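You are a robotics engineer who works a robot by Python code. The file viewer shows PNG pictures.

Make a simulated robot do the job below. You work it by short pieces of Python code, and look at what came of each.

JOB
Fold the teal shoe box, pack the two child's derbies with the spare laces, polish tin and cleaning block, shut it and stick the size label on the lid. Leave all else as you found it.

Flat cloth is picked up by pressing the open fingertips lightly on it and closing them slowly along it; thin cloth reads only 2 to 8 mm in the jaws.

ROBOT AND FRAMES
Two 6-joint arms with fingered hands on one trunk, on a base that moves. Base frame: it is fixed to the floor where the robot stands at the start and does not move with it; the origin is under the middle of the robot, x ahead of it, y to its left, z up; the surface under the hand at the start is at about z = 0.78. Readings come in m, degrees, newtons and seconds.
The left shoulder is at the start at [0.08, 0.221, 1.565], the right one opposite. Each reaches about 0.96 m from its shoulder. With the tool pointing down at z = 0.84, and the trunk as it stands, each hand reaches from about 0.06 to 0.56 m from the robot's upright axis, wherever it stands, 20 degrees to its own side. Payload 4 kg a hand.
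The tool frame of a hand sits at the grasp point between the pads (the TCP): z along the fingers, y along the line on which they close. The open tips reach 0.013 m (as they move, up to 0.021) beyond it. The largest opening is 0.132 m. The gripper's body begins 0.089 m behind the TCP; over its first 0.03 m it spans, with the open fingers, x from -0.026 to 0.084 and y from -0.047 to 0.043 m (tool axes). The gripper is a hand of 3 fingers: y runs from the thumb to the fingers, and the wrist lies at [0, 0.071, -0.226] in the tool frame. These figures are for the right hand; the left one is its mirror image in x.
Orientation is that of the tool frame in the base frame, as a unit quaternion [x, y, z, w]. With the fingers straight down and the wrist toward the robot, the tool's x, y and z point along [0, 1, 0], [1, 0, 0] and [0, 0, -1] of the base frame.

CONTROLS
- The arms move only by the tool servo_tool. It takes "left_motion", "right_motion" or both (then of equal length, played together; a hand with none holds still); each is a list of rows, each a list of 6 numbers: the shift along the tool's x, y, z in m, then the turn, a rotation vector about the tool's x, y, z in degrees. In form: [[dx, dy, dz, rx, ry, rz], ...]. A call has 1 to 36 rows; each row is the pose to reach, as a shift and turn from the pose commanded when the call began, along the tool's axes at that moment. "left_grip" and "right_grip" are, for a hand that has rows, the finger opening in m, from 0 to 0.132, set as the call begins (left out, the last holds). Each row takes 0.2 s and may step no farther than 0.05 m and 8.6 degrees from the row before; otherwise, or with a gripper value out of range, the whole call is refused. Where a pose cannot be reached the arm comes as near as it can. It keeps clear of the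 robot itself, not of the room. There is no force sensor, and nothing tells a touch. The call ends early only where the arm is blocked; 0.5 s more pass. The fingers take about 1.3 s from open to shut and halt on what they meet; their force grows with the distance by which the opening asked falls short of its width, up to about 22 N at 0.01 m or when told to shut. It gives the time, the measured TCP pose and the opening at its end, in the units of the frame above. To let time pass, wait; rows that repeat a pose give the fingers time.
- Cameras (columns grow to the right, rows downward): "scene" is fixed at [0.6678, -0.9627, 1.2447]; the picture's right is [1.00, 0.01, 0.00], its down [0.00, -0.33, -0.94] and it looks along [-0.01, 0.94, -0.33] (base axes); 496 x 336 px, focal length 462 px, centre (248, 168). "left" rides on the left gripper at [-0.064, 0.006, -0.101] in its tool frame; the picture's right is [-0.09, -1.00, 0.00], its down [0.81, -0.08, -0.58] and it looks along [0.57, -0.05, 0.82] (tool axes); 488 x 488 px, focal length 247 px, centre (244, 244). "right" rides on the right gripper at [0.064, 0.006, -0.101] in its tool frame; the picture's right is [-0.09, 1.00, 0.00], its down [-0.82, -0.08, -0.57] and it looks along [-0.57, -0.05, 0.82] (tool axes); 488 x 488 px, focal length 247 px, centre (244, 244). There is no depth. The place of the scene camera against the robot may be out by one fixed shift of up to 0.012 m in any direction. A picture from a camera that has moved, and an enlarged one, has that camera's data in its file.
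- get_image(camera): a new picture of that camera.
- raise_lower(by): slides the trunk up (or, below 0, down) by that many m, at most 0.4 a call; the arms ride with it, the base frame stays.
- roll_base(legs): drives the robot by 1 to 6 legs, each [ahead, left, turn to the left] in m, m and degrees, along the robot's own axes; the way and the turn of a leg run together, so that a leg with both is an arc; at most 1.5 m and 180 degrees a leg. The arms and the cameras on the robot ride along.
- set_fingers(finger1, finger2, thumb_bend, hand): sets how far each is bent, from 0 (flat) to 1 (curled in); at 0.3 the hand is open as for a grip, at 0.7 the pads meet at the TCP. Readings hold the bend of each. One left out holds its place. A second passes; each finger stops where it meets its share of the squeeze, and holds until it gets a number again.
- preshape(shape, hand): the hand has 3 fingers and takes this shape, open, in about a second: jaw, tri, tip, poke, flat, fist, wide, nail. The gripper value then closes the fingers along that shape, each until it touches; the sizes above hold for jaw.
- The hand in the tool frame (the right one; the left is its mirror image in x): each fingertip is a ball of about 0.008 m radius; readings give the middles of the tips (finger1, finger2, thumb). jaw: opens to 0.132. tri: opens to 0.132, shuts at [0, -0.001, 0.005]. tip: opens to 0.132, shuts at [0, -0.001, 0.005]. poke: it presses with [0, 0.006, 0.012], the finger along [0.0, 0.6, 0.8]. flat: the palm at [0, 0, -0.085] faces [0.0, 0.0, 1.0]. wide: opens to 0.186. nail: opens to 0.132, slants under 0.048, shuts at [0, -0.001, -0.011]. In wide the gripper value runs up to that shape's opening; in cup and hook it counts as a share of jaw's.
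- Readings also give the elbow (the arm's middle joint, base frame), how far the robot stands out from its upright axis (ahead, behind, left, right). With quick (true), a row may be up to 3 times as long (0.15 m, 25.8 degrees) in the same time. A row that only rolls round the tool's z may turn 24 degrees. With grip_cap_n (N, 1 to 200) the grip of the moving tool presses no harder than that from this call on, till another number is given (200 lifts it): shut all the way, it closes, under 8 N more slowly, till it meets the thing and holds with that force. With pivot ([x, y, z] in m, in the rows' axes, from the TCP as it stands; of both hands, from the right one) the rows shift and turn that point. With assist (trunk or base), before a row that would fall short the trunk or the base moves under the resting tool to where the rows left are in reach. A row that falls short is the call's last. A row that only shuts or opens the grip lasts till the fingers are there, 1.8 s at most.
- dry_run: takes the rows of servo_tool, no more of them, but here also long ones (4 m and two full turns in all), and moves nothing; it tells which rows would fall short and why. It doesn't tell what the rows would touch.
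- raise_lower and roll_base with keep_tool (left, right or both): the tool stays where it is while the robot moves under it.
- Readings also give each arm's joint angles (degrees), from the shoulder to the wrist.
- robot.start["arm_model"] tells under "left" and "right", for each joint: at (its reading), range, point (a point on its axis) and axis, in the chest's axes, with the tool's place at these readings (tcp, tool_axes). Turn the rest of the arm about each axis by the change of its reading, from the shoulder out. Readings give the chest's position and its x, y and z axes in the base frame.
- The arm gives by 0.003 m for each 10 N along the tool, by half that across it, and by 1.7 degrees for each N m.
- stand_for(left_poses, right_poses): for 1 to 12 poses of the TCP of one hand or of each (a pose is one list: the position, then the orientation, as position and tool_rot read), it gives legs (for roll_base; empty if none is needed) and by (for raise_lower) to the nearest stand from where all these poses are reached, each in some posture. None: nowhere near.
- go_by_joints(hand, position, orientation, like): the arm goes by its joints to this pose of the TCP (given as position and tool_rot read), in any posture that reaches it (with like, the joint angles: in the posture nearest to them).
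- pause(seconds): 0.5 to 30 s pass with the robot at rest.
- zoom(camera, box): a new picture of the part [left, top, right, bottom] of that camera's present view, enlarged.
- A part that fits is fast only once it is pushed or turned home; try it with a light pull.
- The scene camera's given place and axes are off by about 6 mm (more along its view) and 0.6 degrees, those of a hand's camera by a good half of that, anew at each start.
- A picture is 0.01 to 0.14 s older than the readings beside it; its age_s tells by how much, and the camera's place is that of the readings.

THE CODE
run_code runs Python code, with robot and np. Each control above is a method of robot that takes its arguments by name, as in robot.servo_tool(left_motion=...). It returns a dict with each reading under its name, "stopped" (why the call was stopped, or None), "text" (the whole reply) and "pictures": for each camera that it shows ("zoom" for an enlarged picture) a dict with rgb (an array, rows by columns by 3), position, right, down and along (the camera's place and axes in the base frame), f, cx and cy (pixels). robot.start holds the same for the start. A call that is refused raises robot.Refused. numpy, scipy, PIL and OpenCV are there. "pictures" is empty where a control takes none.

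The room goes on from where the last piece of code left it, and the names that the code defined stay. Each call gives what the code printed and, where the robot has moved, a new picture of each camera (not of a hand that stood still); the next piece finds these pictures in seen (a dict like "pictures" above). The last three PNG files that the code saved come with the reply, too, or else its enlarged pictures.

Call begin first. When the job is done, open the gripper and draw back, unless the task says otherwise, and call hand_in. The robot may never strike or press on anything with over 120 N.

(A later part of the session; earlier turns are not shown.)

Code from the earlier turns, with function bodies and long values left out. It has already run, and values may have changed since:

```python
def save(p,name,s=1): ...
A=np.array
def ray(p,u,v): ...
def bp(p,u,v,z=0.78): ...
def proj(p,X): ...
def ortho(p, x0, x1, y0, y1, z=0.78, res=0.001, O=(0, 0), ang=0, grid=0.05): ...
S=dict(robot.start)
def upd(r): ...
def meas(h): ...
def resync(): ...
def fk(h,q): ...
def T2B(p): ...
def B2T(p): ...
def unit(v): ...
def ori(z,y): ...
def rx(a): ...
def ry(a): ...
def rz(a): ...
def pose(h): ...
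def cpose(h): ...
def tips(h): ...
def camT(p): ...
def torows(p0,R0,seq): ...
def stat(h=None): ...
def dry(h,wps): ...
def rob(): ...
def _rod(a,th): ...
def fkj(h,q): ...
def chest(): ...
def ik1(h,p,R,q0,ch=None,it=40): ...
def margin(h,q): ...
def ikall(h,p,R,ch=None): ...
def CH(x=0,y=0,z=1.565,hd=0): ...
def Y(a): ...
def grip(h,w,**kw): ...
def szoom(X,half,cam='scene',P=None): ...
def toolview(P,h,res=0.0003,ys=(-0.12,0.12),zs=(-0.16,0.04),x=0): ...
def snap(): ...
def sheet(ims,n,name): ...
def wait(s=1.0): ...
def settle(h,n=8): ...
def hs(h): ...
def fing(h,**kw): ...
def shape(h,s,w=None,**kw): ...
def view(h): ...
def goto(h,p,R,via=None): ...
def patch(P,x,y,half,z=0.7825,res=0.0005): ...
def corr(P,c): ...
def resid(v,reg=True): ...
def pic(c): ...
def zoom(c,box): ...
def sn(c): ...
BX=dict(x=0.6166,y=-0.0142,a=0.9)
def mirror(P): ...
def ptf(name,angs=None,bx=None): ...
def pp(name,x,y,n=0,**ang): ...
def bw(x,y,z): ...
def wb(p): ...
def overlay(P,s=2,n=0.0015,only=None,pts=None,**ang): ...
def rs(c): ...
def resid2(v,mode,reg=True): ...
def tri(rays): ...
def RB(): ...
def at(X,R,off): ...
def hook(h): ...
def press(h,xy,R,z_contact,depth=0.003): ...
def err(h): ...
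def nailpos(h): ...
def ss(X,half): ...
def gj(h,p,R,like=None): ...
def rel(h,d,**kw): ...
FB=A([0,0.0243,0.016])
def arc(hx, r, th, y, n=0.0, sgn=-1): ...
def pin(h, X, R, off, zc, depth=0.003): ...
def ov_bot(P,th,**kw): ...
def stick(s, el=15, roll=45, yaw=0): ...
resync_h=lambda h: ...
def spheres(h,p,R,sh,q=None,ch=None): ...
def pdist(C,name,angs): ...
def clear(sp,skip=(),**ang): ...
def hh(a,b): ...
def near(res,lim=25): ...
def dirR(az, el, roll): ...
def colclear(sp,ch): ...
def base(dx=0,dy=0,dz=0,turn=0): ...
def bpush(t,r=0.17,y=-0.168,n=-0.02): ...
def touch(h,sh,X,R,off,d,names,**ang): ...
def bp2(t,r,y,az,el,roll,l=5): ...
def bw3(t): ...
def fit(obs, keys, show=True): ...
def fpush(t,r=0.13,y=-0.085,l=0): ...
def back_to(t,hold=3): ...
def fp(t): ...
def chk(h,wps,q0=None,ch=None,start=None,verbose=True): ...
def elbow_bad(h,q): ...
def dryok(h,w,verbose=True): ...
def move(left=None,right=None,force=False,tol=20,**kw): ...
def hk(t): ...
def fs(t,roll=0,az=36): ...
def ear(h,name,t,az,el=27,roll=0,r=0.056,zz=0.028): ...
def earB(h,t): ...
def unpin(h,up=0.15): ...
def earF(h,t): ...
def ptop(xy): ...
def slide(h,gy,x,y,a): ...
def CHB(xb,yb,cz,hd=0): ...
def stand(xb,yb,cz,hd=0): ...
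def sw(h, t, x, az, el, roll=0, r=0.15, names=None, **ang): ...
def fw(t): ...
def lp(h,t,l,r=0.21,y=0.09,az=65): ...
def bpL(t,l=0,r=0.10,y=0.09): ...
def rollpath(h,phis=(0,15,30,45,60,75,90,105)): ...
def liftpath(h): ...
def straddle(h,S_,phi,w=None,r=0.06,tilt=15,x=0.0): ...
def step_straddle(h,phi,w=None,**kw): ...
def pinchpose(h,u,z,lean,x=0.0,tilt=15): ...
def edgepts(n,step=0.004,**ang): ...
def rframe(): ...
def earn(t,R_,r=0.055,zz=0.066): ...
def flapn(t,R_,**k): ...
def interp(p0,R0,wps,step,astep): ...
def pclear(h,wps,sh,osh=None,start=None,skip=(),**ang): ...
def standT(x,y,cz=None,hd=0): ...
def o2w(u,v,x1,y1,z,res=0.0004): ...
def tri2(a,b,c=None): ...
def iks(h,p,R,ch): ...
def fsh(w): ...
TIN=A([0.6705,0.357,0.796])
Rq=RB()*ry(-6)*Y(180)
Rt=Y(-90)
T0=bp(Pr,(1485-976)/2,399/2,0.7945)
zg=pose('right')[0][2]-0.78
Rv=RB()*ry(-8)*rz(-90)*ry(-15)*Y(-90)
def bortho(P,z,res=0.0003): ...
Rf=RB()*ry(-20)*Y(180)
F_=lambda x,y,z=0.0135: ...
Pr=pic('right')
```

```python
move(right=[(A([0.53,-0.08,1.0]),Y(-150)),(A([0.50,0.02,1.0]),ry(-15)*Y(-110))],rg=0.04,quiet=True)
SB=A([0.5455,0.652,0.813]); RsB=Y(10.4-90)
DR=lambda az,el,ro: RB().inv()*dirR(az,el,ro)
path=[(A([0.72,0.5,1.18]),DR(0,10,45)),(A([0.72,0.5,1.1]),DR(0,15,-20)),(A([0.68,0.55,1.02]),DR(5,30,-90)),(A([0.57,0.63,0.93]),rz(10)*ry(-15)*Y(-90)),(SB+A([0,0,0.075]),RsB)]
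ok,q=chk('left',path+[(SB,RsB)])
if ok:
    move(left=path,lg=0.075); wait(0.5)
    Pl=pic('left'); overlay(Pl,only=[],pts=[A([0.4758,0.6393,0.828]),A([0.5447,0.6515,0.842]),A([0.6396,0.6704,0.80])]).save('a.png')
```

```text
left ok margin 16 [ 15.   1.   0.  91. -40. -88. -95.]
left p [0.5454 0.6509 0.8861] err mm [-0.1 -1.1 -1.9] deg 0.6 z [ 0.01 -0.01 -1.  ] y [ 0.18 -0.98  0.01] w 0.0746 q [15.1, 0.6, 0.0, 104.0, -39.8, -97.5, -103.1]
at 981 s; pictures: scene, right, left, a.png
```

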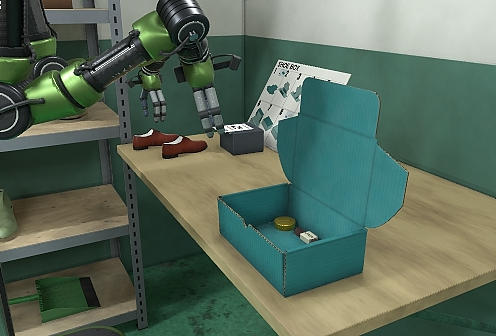

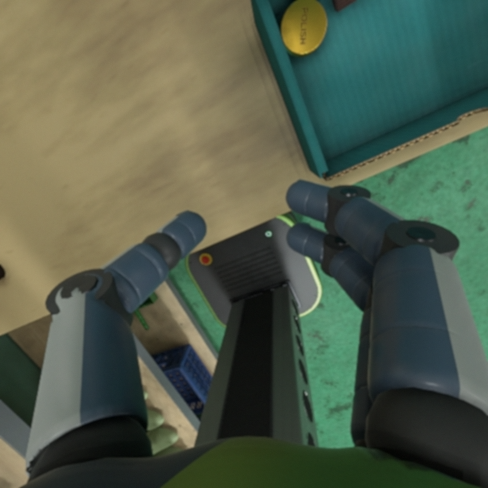

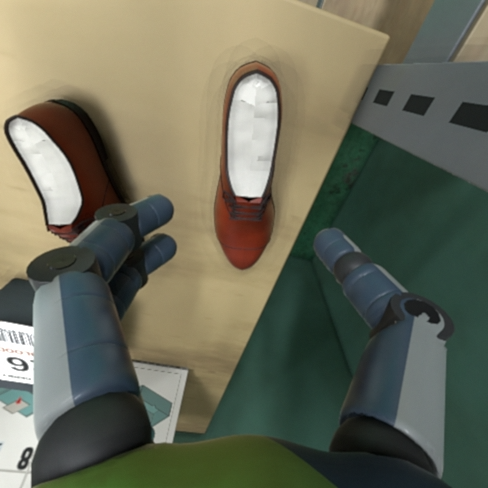

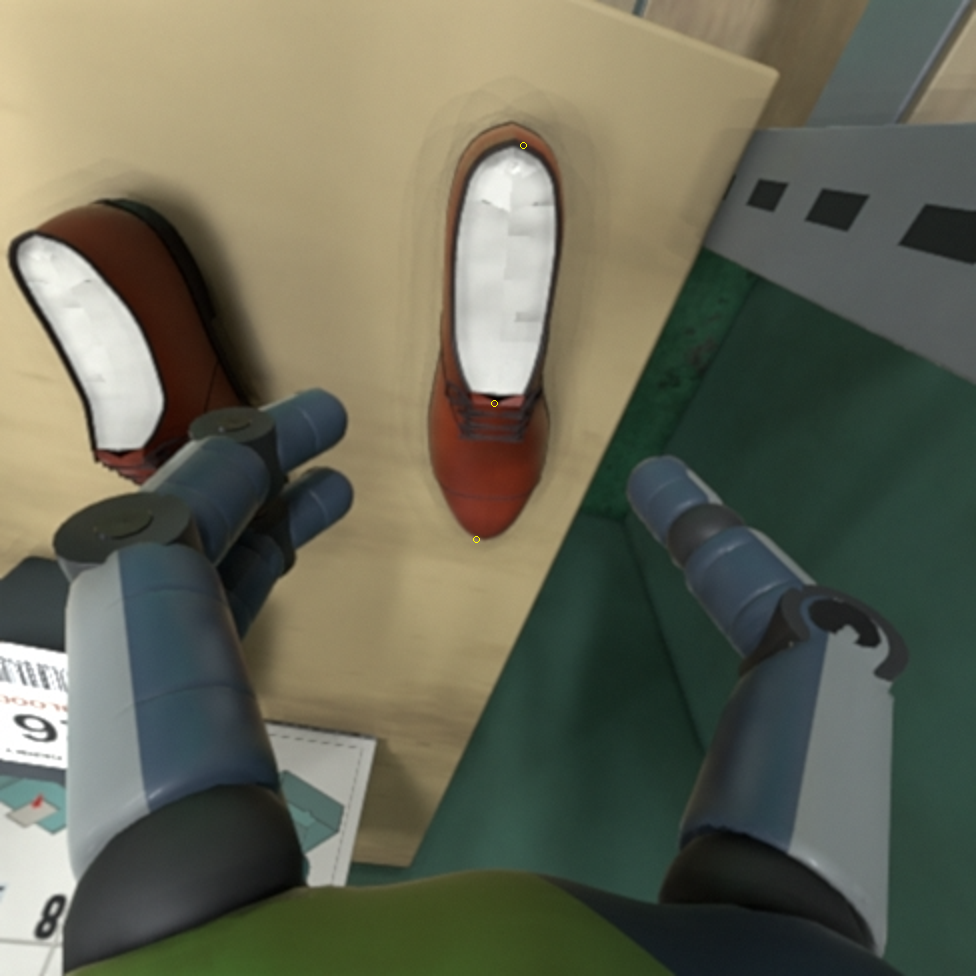

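```python
RsB=Y(11.7-90); SB=A([0.547,0.652,0.813])
move(left=[(SB+A([0,0,0.04]),RsB),(SB,RsB)],lg=0.07,step=0.012,quiet=True)
grip('left',0.0,grip_cap_n=20); wait(0.5); hs('left'); gB=pose('left'); print(gB[0],err('left'))
Pa=pic('left')
move(left=(SB+A([0,0,0.03]),RsB),step=0.008,quiet=True); wait(0.5); hs('left')
Pl=pic('left'); Z=szoom(A([0.56,0.64,0.83]),0.14)
sheet([overlay(Pa,only=[]),overlay(Pl,only=[])],2,'a.png'); save(Z,'b.png',2)
```

```text
left [[-0.0118, 0.0251, 0.0049], [0.0117, 0.027, 0.005], [0.0003, -0.0258, 0.0028]] [0.6, 0.59, 0.59] 0.0373
[0.5459 0.6525 0.8134] [-1.0782  0.4504  0.4   ]
left [[-0.0118, 0.0251, 0.0049], [0.0117, 0.027, 0.005], [0.0003, -0.0258, 0.0028]] [0.6, 0.59, 0.59] 0.0373
at 987 s; pictures: scene, left, a.png, b.png
```

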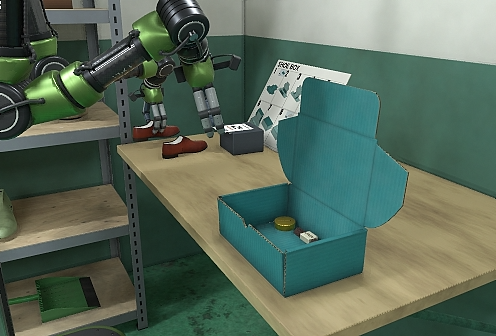

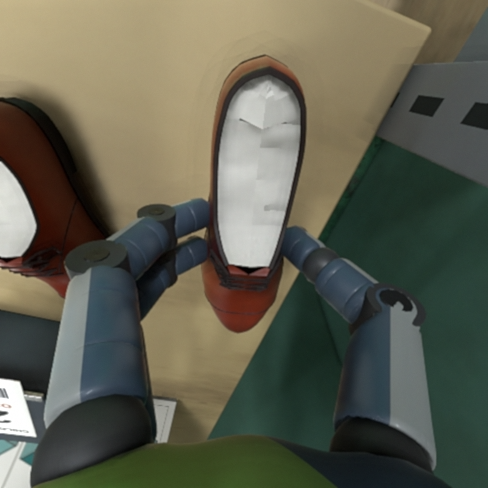

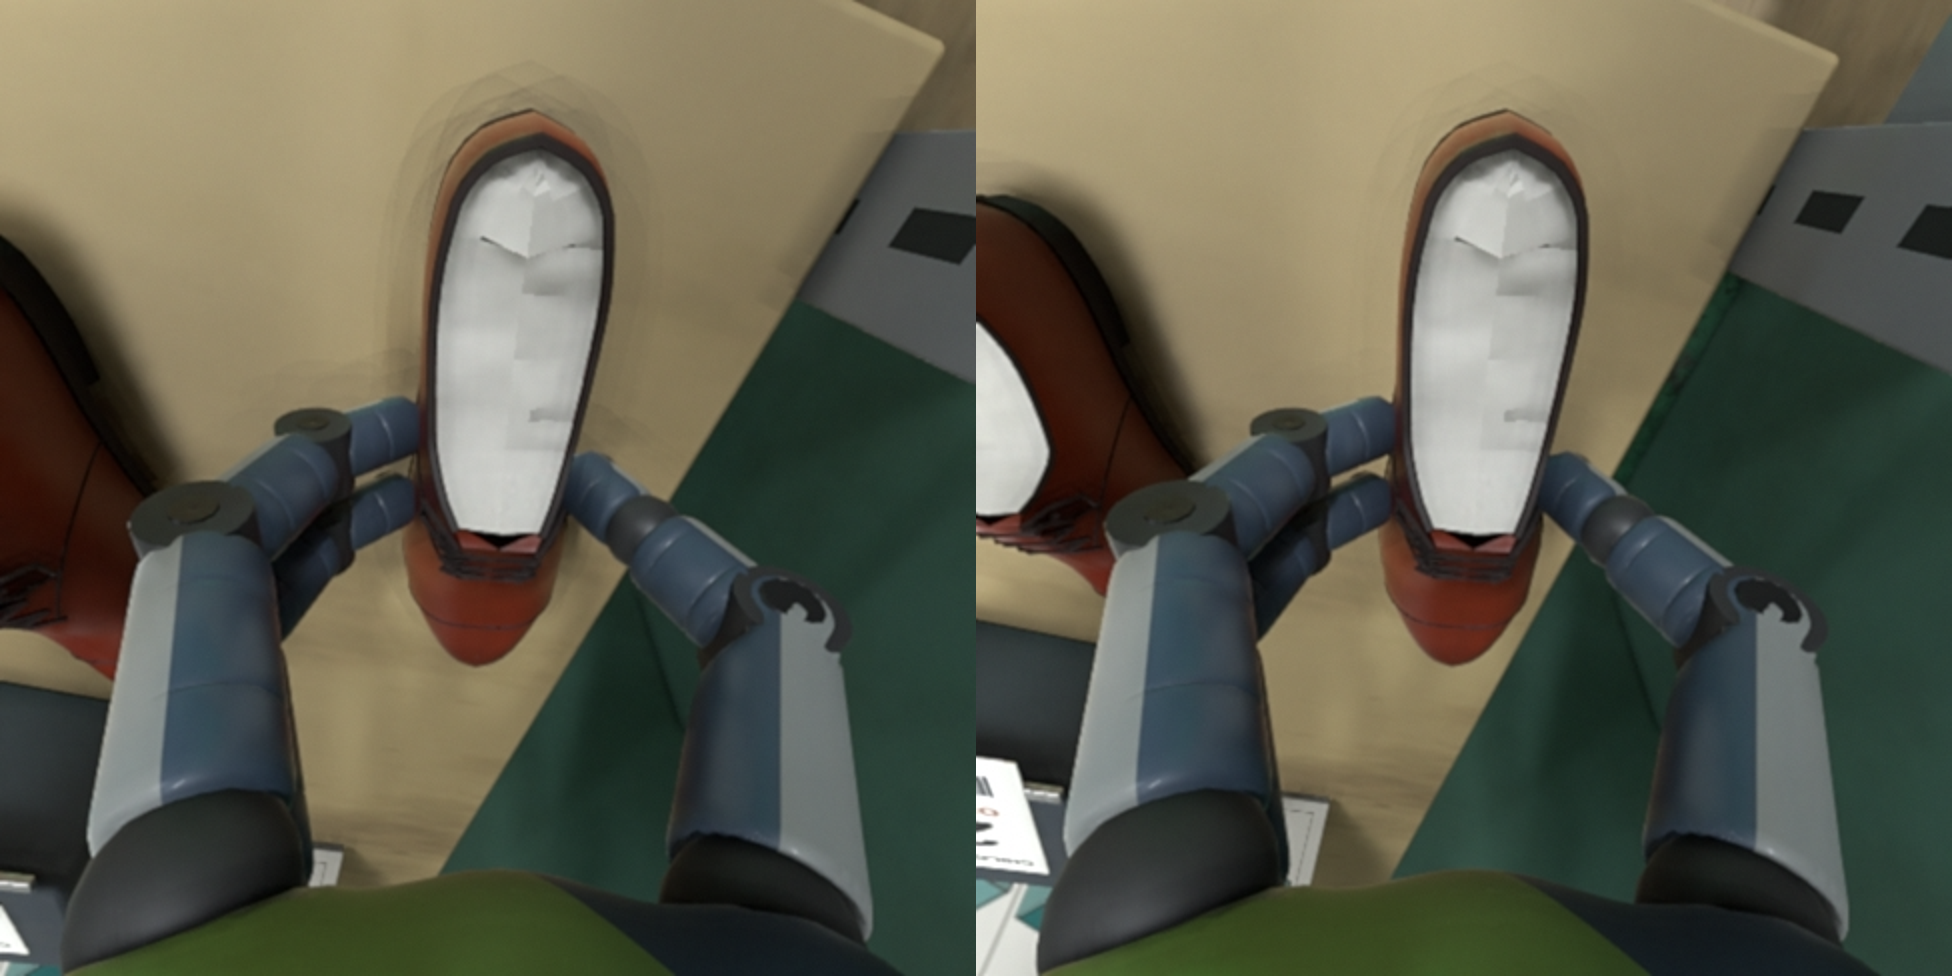

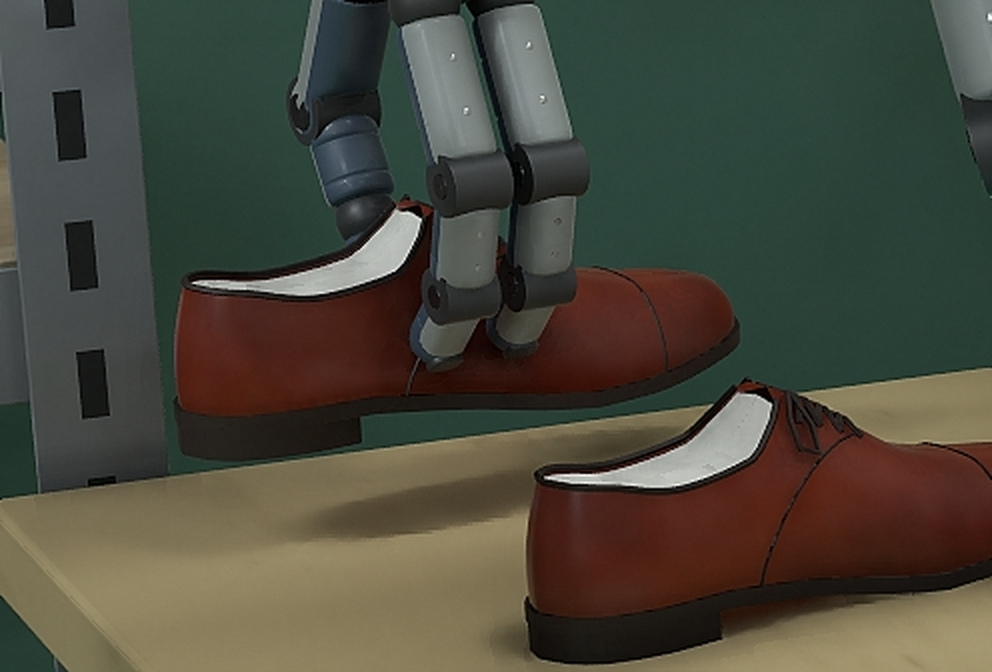

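```python
move(left=[(SB+A([0,0,0.12]),RsB),(A([0.51,0.52,0.96]),Y(-135))],step=0.025,astep=5,quiet=True); hs('left')
standT(0.11,-0.19,1.44,0)
Rq0=RB()*Y(180)
path=[(bw(-0.03,0.04,0.17),RB()*Y(-165)),(bw(-0.014,0.019,0.14),Rq0)]
pclear('left',path+[(bw(-0.014,0.019,0.036),Rq0)],fsh(0.05),fsh(0.04))
move(left=path,step=0.025,astep=5); hs('left')
Pl=pic('left'); overlay(Pl,only=['bot','F']).save('a.png')
```

```text
left [[-0.0118, 0.0251, 0.0049], [0.0114, 0.0253, 0.0047], [0.0003, -0.0258, 0.0028]] [0.6, 0.59, 0.59] 0.0367
None
robot T [ 0.1126 -0.1917] 0.40000000000000213 chest z 1.4378
 wp 0 (64, 'lid', 'thumb') (185, 'wrist', 'palm')
 wp 1 (44, 'lid', 'thumb') (178, 'wrist', 'palm')
 wp 2 (10, 'F', 'finger') (167, 'wrist', 'thumb')
left p [ 0.5524 -0.1463  0.9196] err mm [ 0.4 -0.8 -0.4] deg 0.3 z [ 0.  0. -1.] y [-1.   -0.01 -0.  ] w 0.0365 q [-32.1, -4.6, 0.0, 115.1, -20.9, -75.9, -149.0]
left [[-0.0118, 0.0251, 0.0049], [0.0114, 0.0253, 0.0047], [0.0003, -0.0258, 0.0028]] [0.6, 0.59, 0.59] 0.0365
at 996 s; pictures: scene, right, left, a.png
```

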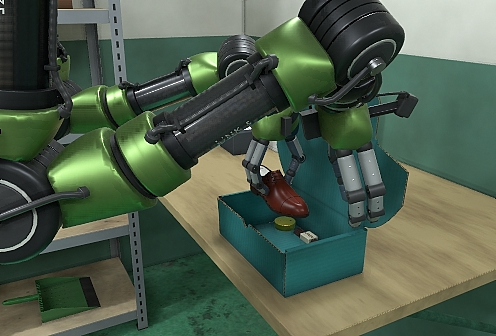

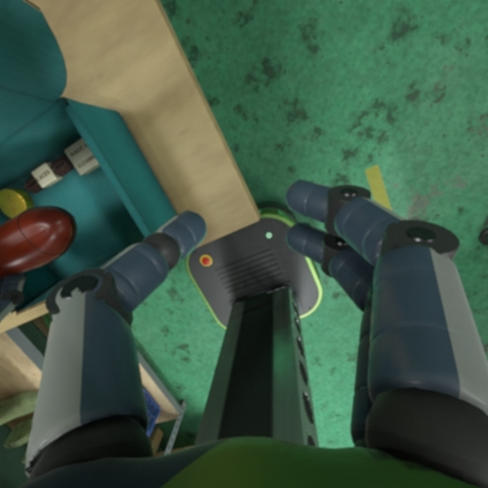

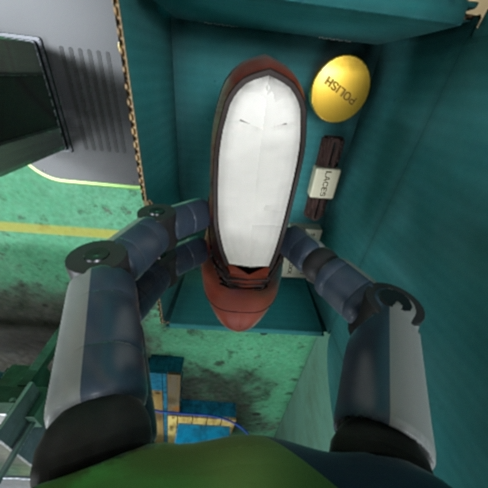

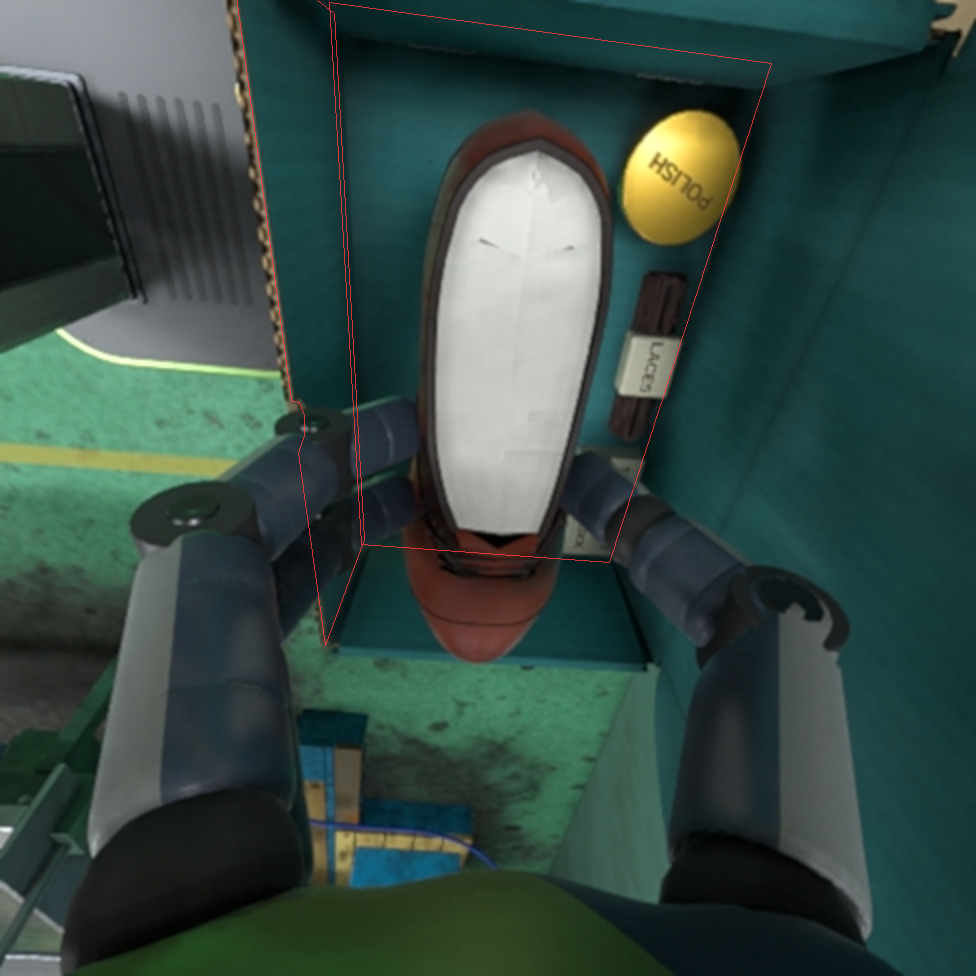

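```python
G=bw(-0.019,0.018,0.0365)
move(left=[(bw(-0.017,0.018,0.07),Rq0),(G,Rq0)],step=0.01,quiet=True); print(err('left'))
grip('left',0.05,grip_cap_n=200); wait(0.5)
move(left=[(bw(-0.018,0.018,0.08),Rq0),(bw(-0.018,0.03,0.16),Rq0)],step=0.012,quiet=True)
Pl=pic('left'); bortho(Pl,0.015).save('a.png'); print(wb(Pl['position']))
```

```text
[-0.5859  0.5214 -0.1   ]
[-0.0276  0.0992  0.2646]
at 1003 s; pictures: scene, left, a.png
```

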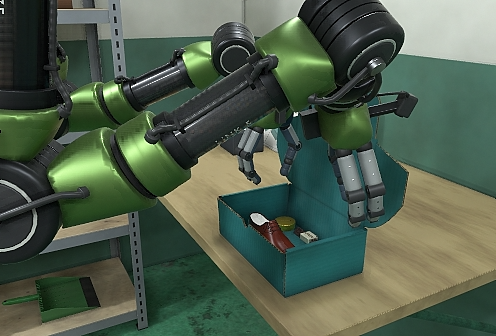

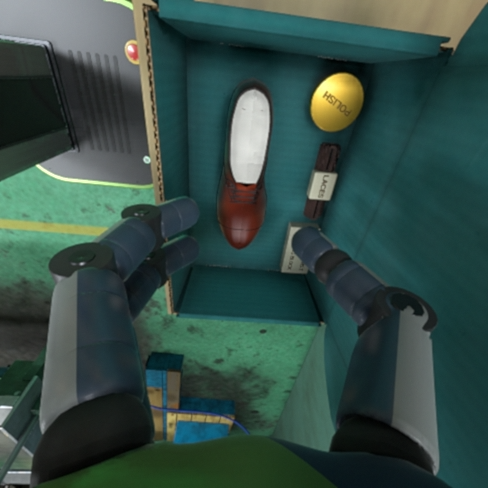

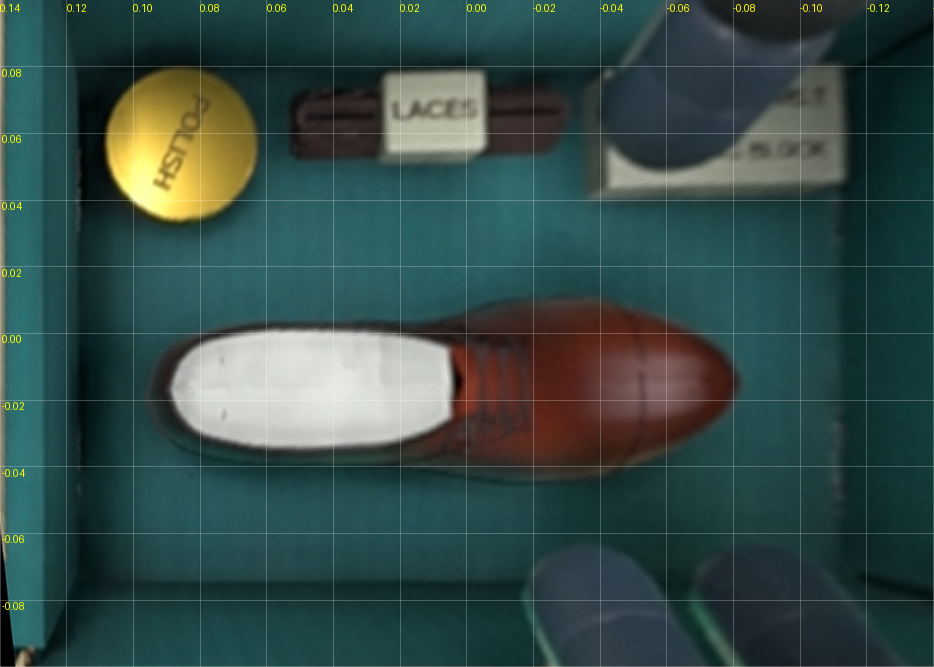

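```python
shape('left','flat'); wait(1)
Rf0=RB()*ry(-2)*Y(180)
F0=lambda x,y,z=0.016,R=Rf0: at(bw(x,y,z),R,FB)
print(near(clear(spheres('left',*F0(0.019,0.016),'flat')),20))
move(left=[F0(0.019,0.016,0.09),F0(0.019,0.016)],step=0.015,quiet=True)
Rf1=RB()*ry(4)*Y(180)
move(left=[F0(0.010,0.016,R=Rf0),F0(-0.009,0.016,R=Rf1)],step=0.005,astep=2,quiet=True); print(wb(tips('left')))
move(left=[F0(0.003,0.016),F0(0.008,0.016,0.08),(bw(-0.018,0.03,0.16),Rq0)],step=0.015,quiet=True)
shape('left','jaw',0.075); wait(1)
Pl=pic('left'); bortho(Pl,0.015).save('a.png')
```

```text
left [[-0.0124, 0.0255, 0.0173], [0.0129, 0.025, 0.0165], [-0.0002, 0.022, 0.0016]] [0.54, 0.55, 0.0] 0.0
{'tip': (5, 'bot'), 'thumb': (8, 'lid'), 'palm': (4, 'lid'), 'cuff': (14, 'lid')}
[[-0.0093  0.0281  0.0149]
 [-0.0087  0.0051  0.0141]
 [-0.006   0.0164  0.0292]]
left [[-0.0118, 0.0456, 0.0046], [0.0115, 0.0459, 0.0057], [-0.0001, -0.0474, 0.0046]] [0.47, 0.47, 0.47] 0.0763
at 1019 s; pictures: scene, left, a.png
```

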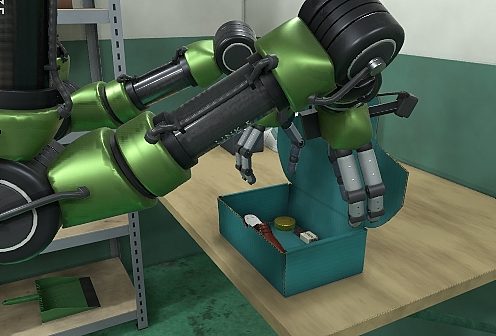

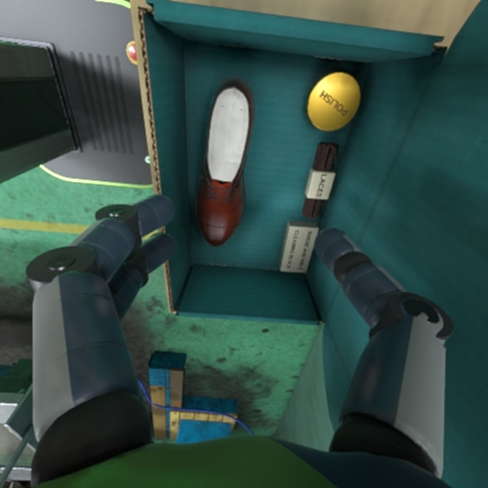

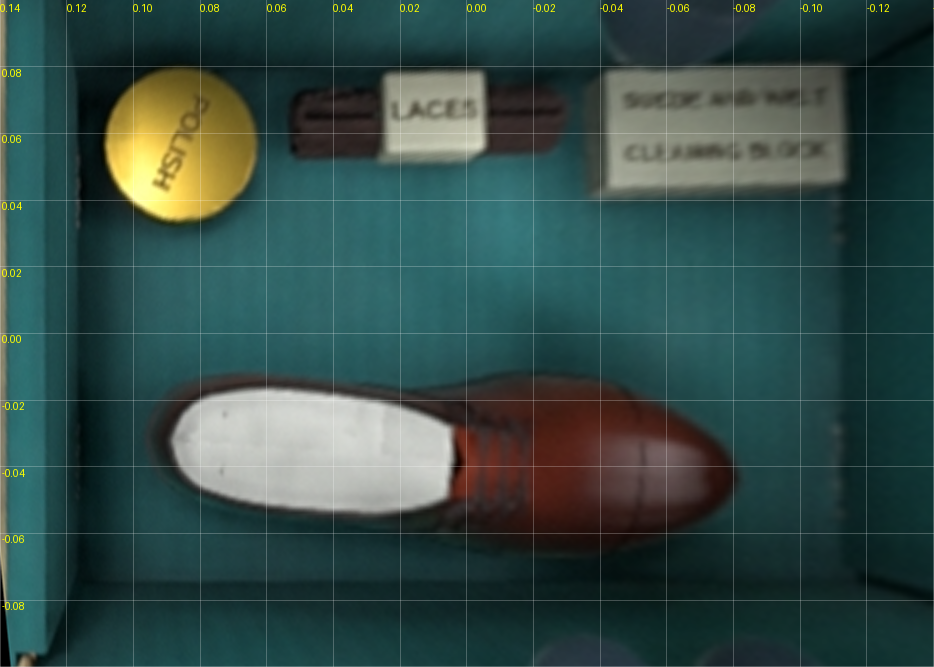

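```python
hA=16.6; SA=A([0.5315+0.048*np.cos(np.radians(hA)),0.5077+0.048*np.sin(np.radians(hA)),0.814]); RsA=Y(hA+90); print(SA)
for c in[(0.11,0.26,1.44,0),(0.11,0.3,1.5,0),(0.15,0.3,1.5,10),(0.15,0.3,1.5,-10)]: print('R pick',c,iks('right',SA,RsA,CH(*c)))
for c in[(0.11,-0.19,1.44,0),(0.11,-0.19,1.5,0)]: print('R place',c,iks('right',bw(0.016,-0.046,0.037),Rq0,CH(*c)))
for c in[(0.05,-0.45,1.44,-25),(0.1,-0.58,1.44,0),(0.07,-0.52,1.44,-15)]: print('L place',c,iks('left',bw(0.016,-0.046,0.037),Rq0,CH(*c)))
```

```text
[0.5775 0.5214 0.814 ]
R pick (0.11, 0.26, 1.44, 0) []
R pick (0.11, 0.3, 1.5, 0) []
R pick (0.15, 0.3, 1.5, 10) []
R pick (0.15, 0.3, 1.5, -10) []
R place (0.11, -0.19, 1.44, 0) [([-32, 0, 0, 92, -23, -59, -143], 29, ''), ([-32, 0, 0, 92, 157, 59, 37], 6, '')]
R place (0.11, -0.19, 1.5, 0) [([-32, 2, 0, 81, -26, -50, -138], 34, ''), ([-32, 2, 0, 81, 154, 50, 42], 9, '')]
L place (0.05, -0.45, 1.44, -25) [([39, -11, 0, 104, 10, -54, 164], 8, '')]
L place (0.1, -0.58, 1.44, 0) [([24, -2, 0, 95, -162, 56, -28], 1, ''), ([24, -2, 0, 95, 18, -56, 152], 20, '')]
L place (0.07, -0.52, 1.44, -15) [([36, -8, 0, 100, 15, -56, 156], 16, '')]
at 1019 s; pictures: none, as the robot has not moved
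```

```python
move(right=(A([0.50,-0.32,1.0]),ry(-15)*Y(-110)),quiet=True)
move(left=[(A([0.51,-0.05,0.98]),Y(-150)),(A([0.50,0.06,1.0]),ry(-20)*Y(-100))],quiet=True)
standT(0.11,0.22,1.46,0)
path=[(A([0.62,0.44,1.03]),DR(0,30,-90)),(A([0.68,0.44,1.05]),DR(0,18,-20)),(A([0.68,0.44,1.05]),DR(0,18,40)),(A([0.64,0.48,1.0]),DR(5,35,90)),(A([0.585,0.52,0.93]),rz(15)*ry(-15)*Y(90)),(SA+A([0,0,0.075]),RsA)]
ok,q=chk('left',path+[(SA,RsA)])
pclear('left',path,fsh(0.07),fsh(0.04))
if ok:
    move(left=path,lg=0.07); wait(0.5)
    Pl=pic('left'); overlay(Pl,only=[],pts=[A([0.5326,0.5079,0.828]),A([0.5987,0.5285,0.842]),A([0.6929,0.5558,0.8023])]).save('a.png')
```

```text
None
None
robot T [0.1071 0.2231] 0.0 chest z 1.4569
left ok margin 8 [ 22.   3.   0.  86.  40. -92.  85.]
 wp 0 (224, 'table', 'tip') (179, 'wrist', 'palm')
 wp 1 (221, 'table', 'thumb') (182, 'wrist', 'palm')
 wp 2 (218, 'table', 'thumb') (216, 'cam', 'thumb')
 wp 3 (199, 'table', 'tip') (256, 'cam', 'thumb')
 wp 4 (134, 'table', 'tip') (286, 'palm', 'thumb')
 wp 5 (96, 'table', 'tip') (330, 'palm', 'thumb')
left hand would fall short: row 8, 9, 10, 11 (row 8: joint 6 at its end (1 is at the shoulder); short by 0.01 m and 82.0 degrees; another posture of the arm reaches the last pose; with assist the robot looks for a place from which the rows are in reach)
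Traceback (most recent call last):
  File "code183", line 8, in <module>
    move(left=path,lg=0.07); wait(0.5)
    ~~~~^^^^^^^^^^^^^^^^^^^
  File "code71", line 18, in move
    if not dryok(h,w): raise RuntimeError('dry run fails')
                       ^^^^^^^^^^^^^^^^^^^^^^^^^^^^^^^^^^^
RuntimeError: dry run fails
at 1027 s; pictures: scene, right, left
```

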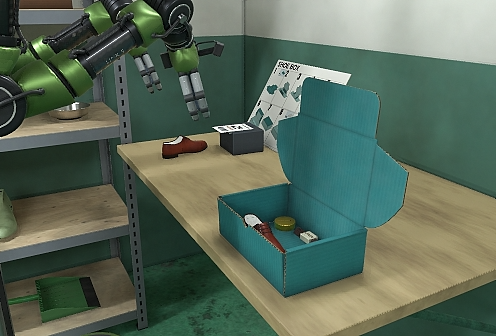

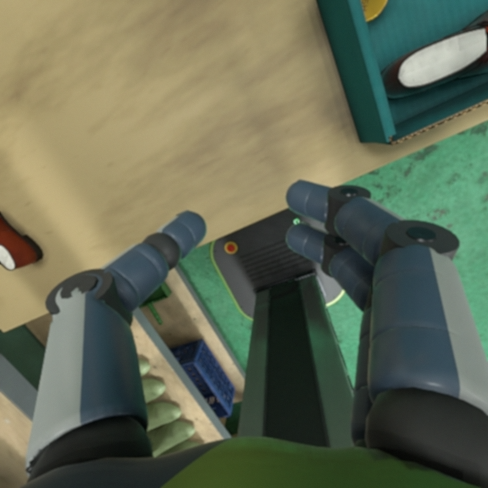

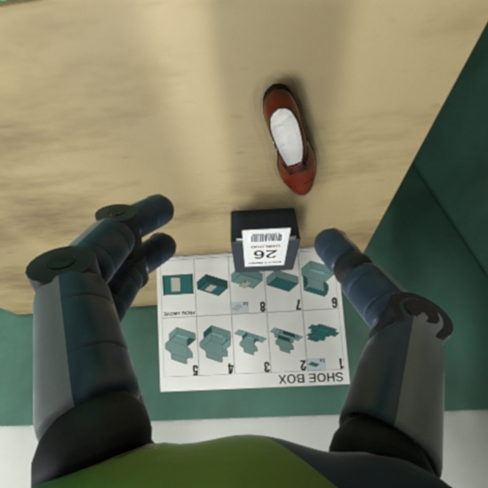

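```python
path=[(A([0.64,0.44,1.02]),DR(0,25,-90)),(A([0.70,0.44,1.02]),DR(0,8,-40)),(A([0.70,0.44,1.02]),DR(0,5,0)),(A([0.70,0.44,1.02]),DR(0,8,40)),(A([0.66,0.48,1.0]),DR(5,25,90)),(A([0.585,0.52,0.93]),rz(15)*ry(-20)*Y(90)),(SA+A([0,0,0.075]),RsA)]
ok,q=chk('left',path+[(SA,RsA)])
for w in path: move(left=w,lg=0.07,quiet=True); print(np.round(S['left_joint angles']))
wait(0.5)
Pl=pic('left'); overlay(Pl,only=[],pts=[A([0.5326,0.5079,0.828]),A([0.5987,0.5285,0.842]),A([0.6929,0.5558,0.8023])]).save('a.png')
```

```text
left ok margin 9 [ 22.   3.   0.  86.  40. -92.  85.]
[-16. -19.   0. 120. -63. -65. -38.]
[ -9. -13.   0. 113. -37. -60.  -5.]
[ -1. -14.   0. 115.  -0. -56.   1.]
[  8. -13.   0. 114.  36. -60.   6.]
[ 19. -16.   0. 114.  64. -62.  37.]
[ 23.  -8.   0. 114.  43. -92.  82.]
[  22.    2.    0.  100.   40. -102.   94.]
at 1041 s; pictures: scene, left, a.png
```

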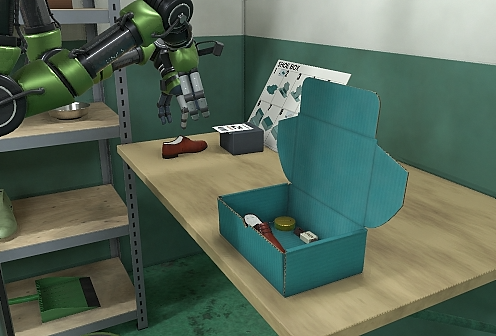

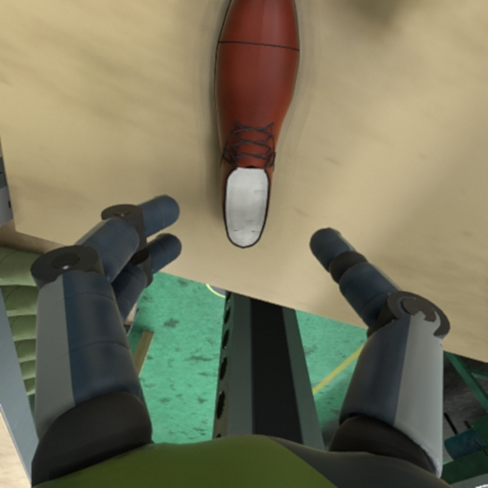

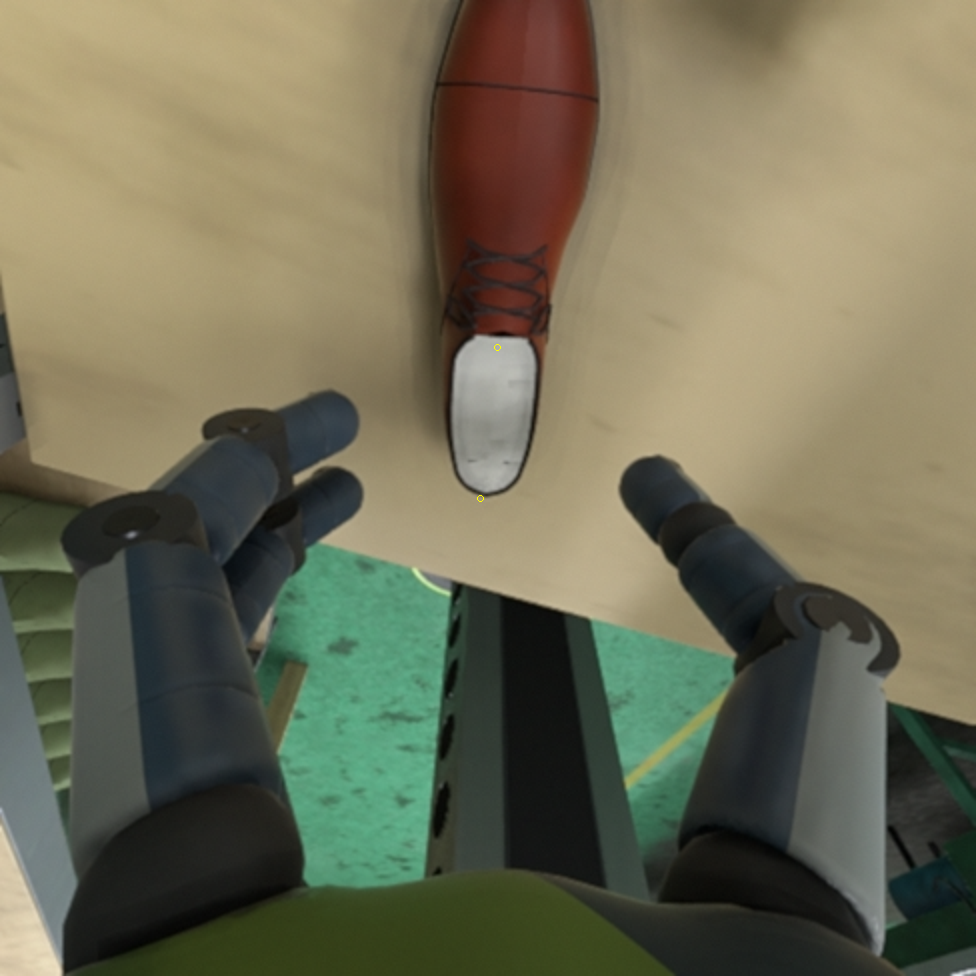

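```python
SA=SA+A([0.004,-0.001,0])
move(left=[(SA+A([0,0,0.04]),RsA),(SA,RsA)],lg=0.066,step=0.012,quiet=True)
grip('left',0.0,grip_cap_n=22); wait(0.5); hs('left'); gA=pose('left'); print(gA[0],err('left'))
Pa=pic('left')
move(left=(SA+A([0,0,0.03]),RsA),step=0.008,quiet=True); wait(1); hs('left')
Pl=pic('left'); Z=szoom(A([0.6,0.53,0.83]),0.14)
sheet([overlay(Pa,only=[]),overlay(Pl,only=[])],2,'a.png'); save(Z,'b.png',2)
```

```text
left [[-0.0126, 0.0262, 0.0051], [0.012, 0.0242, 0.0058], [-0.0007, -0.0224, 0.0032]] [0.59, 0.61, 0.61] 0.0334
[0.5814 0.522  0.8156] [-0.0523  1.5714  1.6   ]
left [[-0.0126, 0.0262, 0.0051], [0.012, 0.0242, 0.0058], [-0.0007, -0.0224, 0.0032]] [0.59, 0.61, 0.61] 0.0333
at 1047 s; pictures: scene, left, a.png, b.png
```

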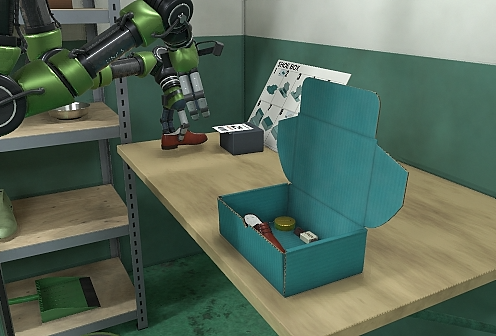

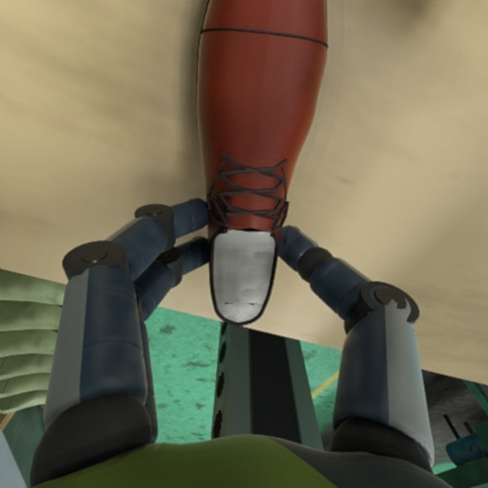

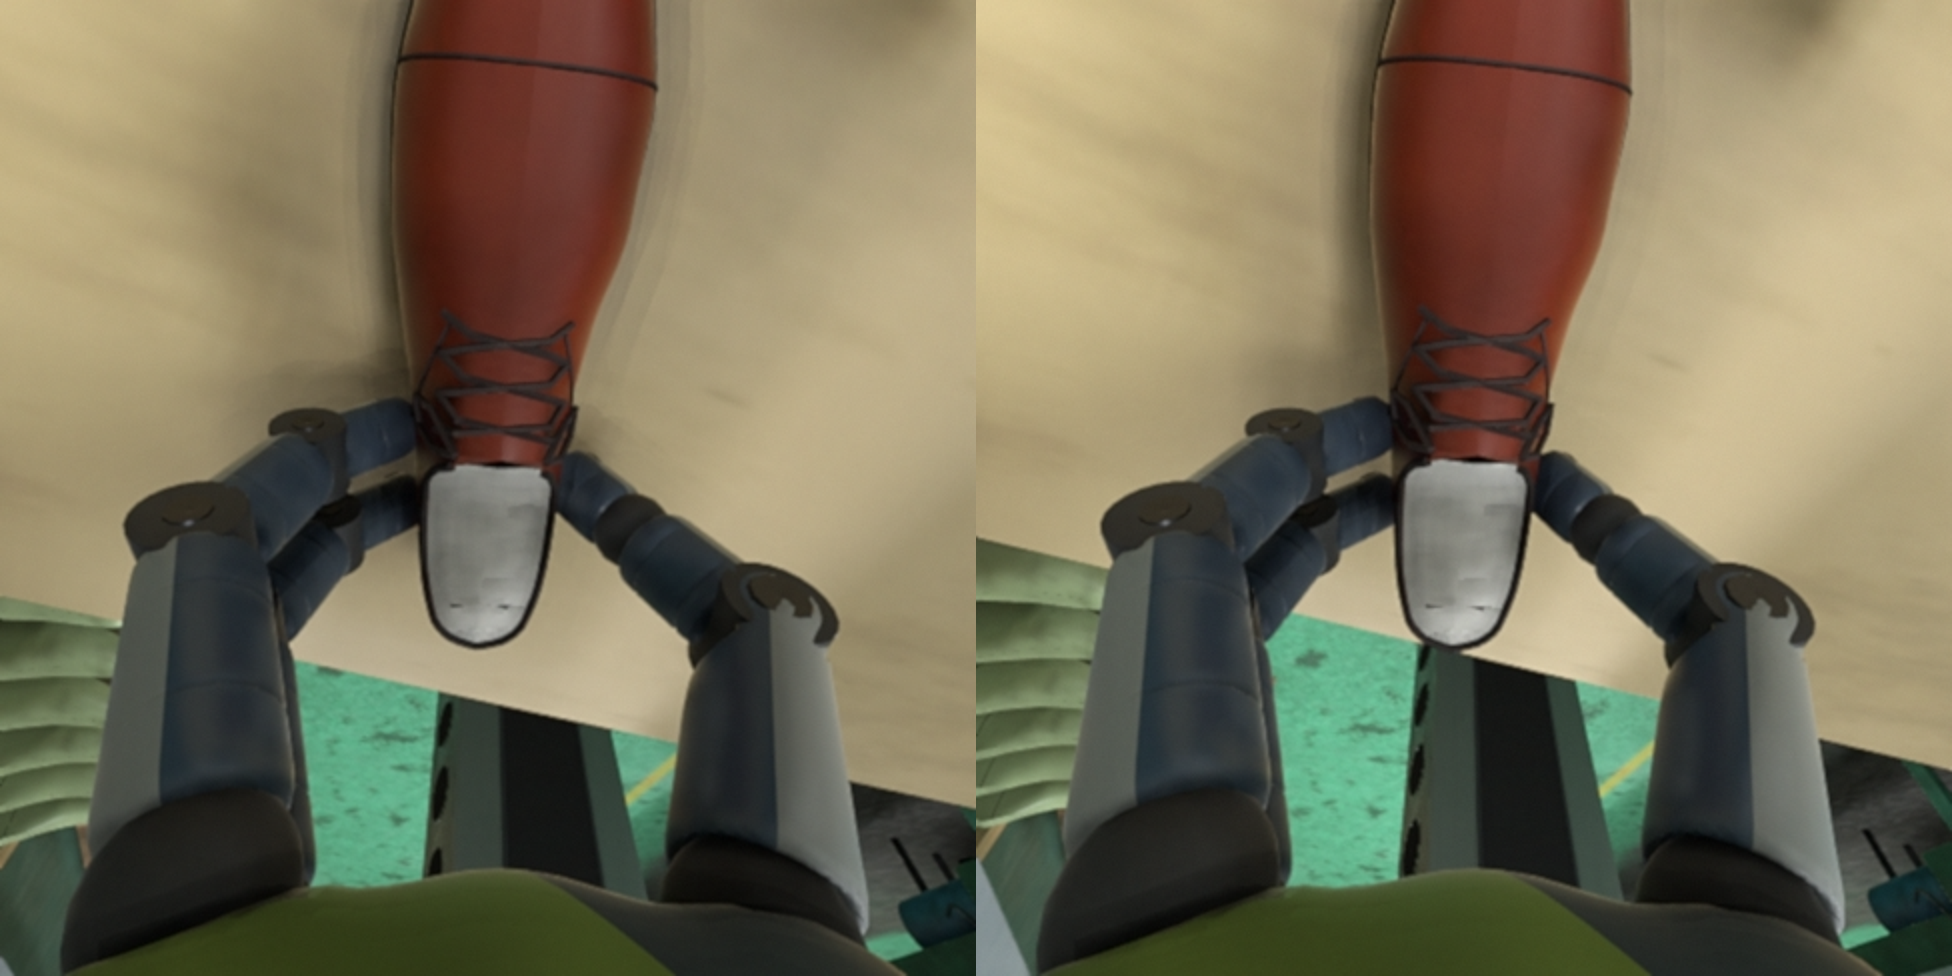

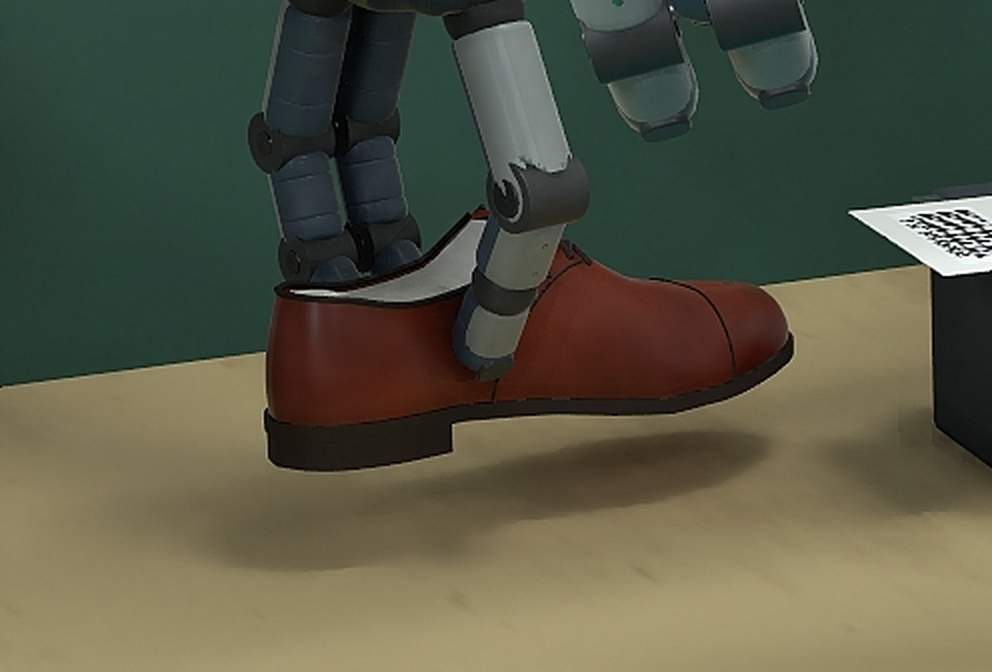

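```python
o,Rr=rframe()
move(left=[(SA+A([0,0,0.12]),RsA),(o+Rr.apply([0.41,0.27,0.96]),Rr*Y(160))],step=0.025,astep=5,quiet=True); hs('left')
move(right=(o+Rr.apply([0.41,-0.05,1.02]),Rr*ry(-15)*Y(-100)),quiet=True)
standT(0.06,-0.48,1.46,0)
standT(0.06,-0.48,1.46,-22)
stat()
G=bw(0.0155,-0.044,0.0385)
path=[(bw(-0.01,-0.1,0.17),RB()*Y(165)),(bw(0.008,-0.044,0.14),Rq0)]
chk('left',path+[(G,Rq0)]); pclear('left',path+[(G,Rq0)],fsh(0.045),fsh(0.04))
```

```text
left [[-0.0126, 0.0262, 0.0051], [0.0123, 0.0237, 0.0055], [-0.0007, -0.0224, 0.0032]] [0.59, 0.61, 0.61] 0.033
None
robot T [ 0.0589 -0.4737] -0.5999999999999979 chest z 1.4576
None
robot T [ 0.0585 -0.4802] -22.1 chest z 1.4572
left p [ 0.5394 -0.3827  0.9605] err mm [0. 0. 0.] deg 0.0 z [-0.  0. -1.] y [-0.74  0.67  0.  ] w 0.0329 q [15.7, -14.7, 0.0, 128.2, 22.3, -80.0, 147.1]
right p [ 0.419  -0.6762  1.0189] err mm [0. 0. 0.] deg 0.0 z [ 0.24 -0.1  -0.97] y [-0.53 -0.85 -0.05] w 0.0387 q [-22.1, -10.9, 0.0, 133.7, 28.0, -86.9, 124.4]
left ok margin 10 [ 40. -10.   0. 100.  14. -52. 158.]
 wp 0 (45, 'lid', 'thumb') (234, 'cuff', 'thumb')
 wp 1 (23, 'lid', 'thumb') (334, 'wrist', 'palm')
 wp 2 (7, 'B', 'thumb') (356, 'wrist', 'thumb')
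at 1058 s; pictures: scene, right, left
```

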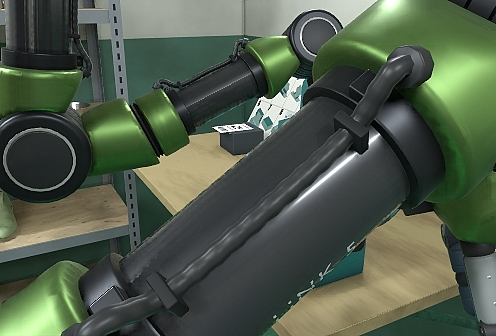

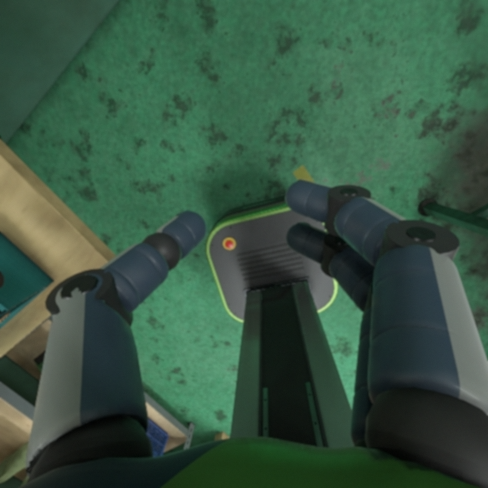

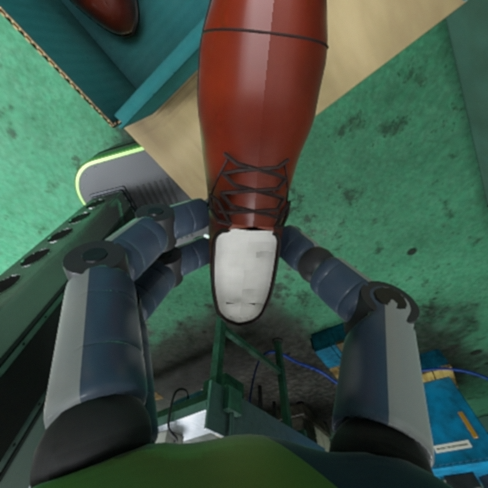

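```python
move(left=path+[(bw(0.014,-0.044,0.10),Rq0)],step=0.025,astep=5); hs('left')
Pl=pic('left'); overlay(Pl,only=['bot']).save('a.png')
p,R=pose('left'); zs=p[2]-0.0356
ortho(Pl,-0.1,0.1,-0.14,0.14,z=zs+0.012,res=0.0003,O=(BX['x'],BX['y']),ang=BX['a'],grid=0.02).save('b.png')
bortho(Pl,0.015).save('c.png')
```

```text
left p [ 0.5822 -0.2052  0.8789] err mm [ 1.5  2.9 -1.1] deg 0.1 z [ 0. -0. -1.] y [-1.   -0.01 -0.  ] w 0.0329 q [40.5, -11.1, 0.0, 111.4, 12.8, -62.2, 160.3]
left [[-0.0117, 0.0247, 0.0049], [0.0123, 0.0237, 0.0055], [-0.0007, -0.0224, 0.0032]] [0.6, 0.61, 0.61] 0.0329
at 1061 s; pictures: scene, left, a.png, b.png, c.png
```

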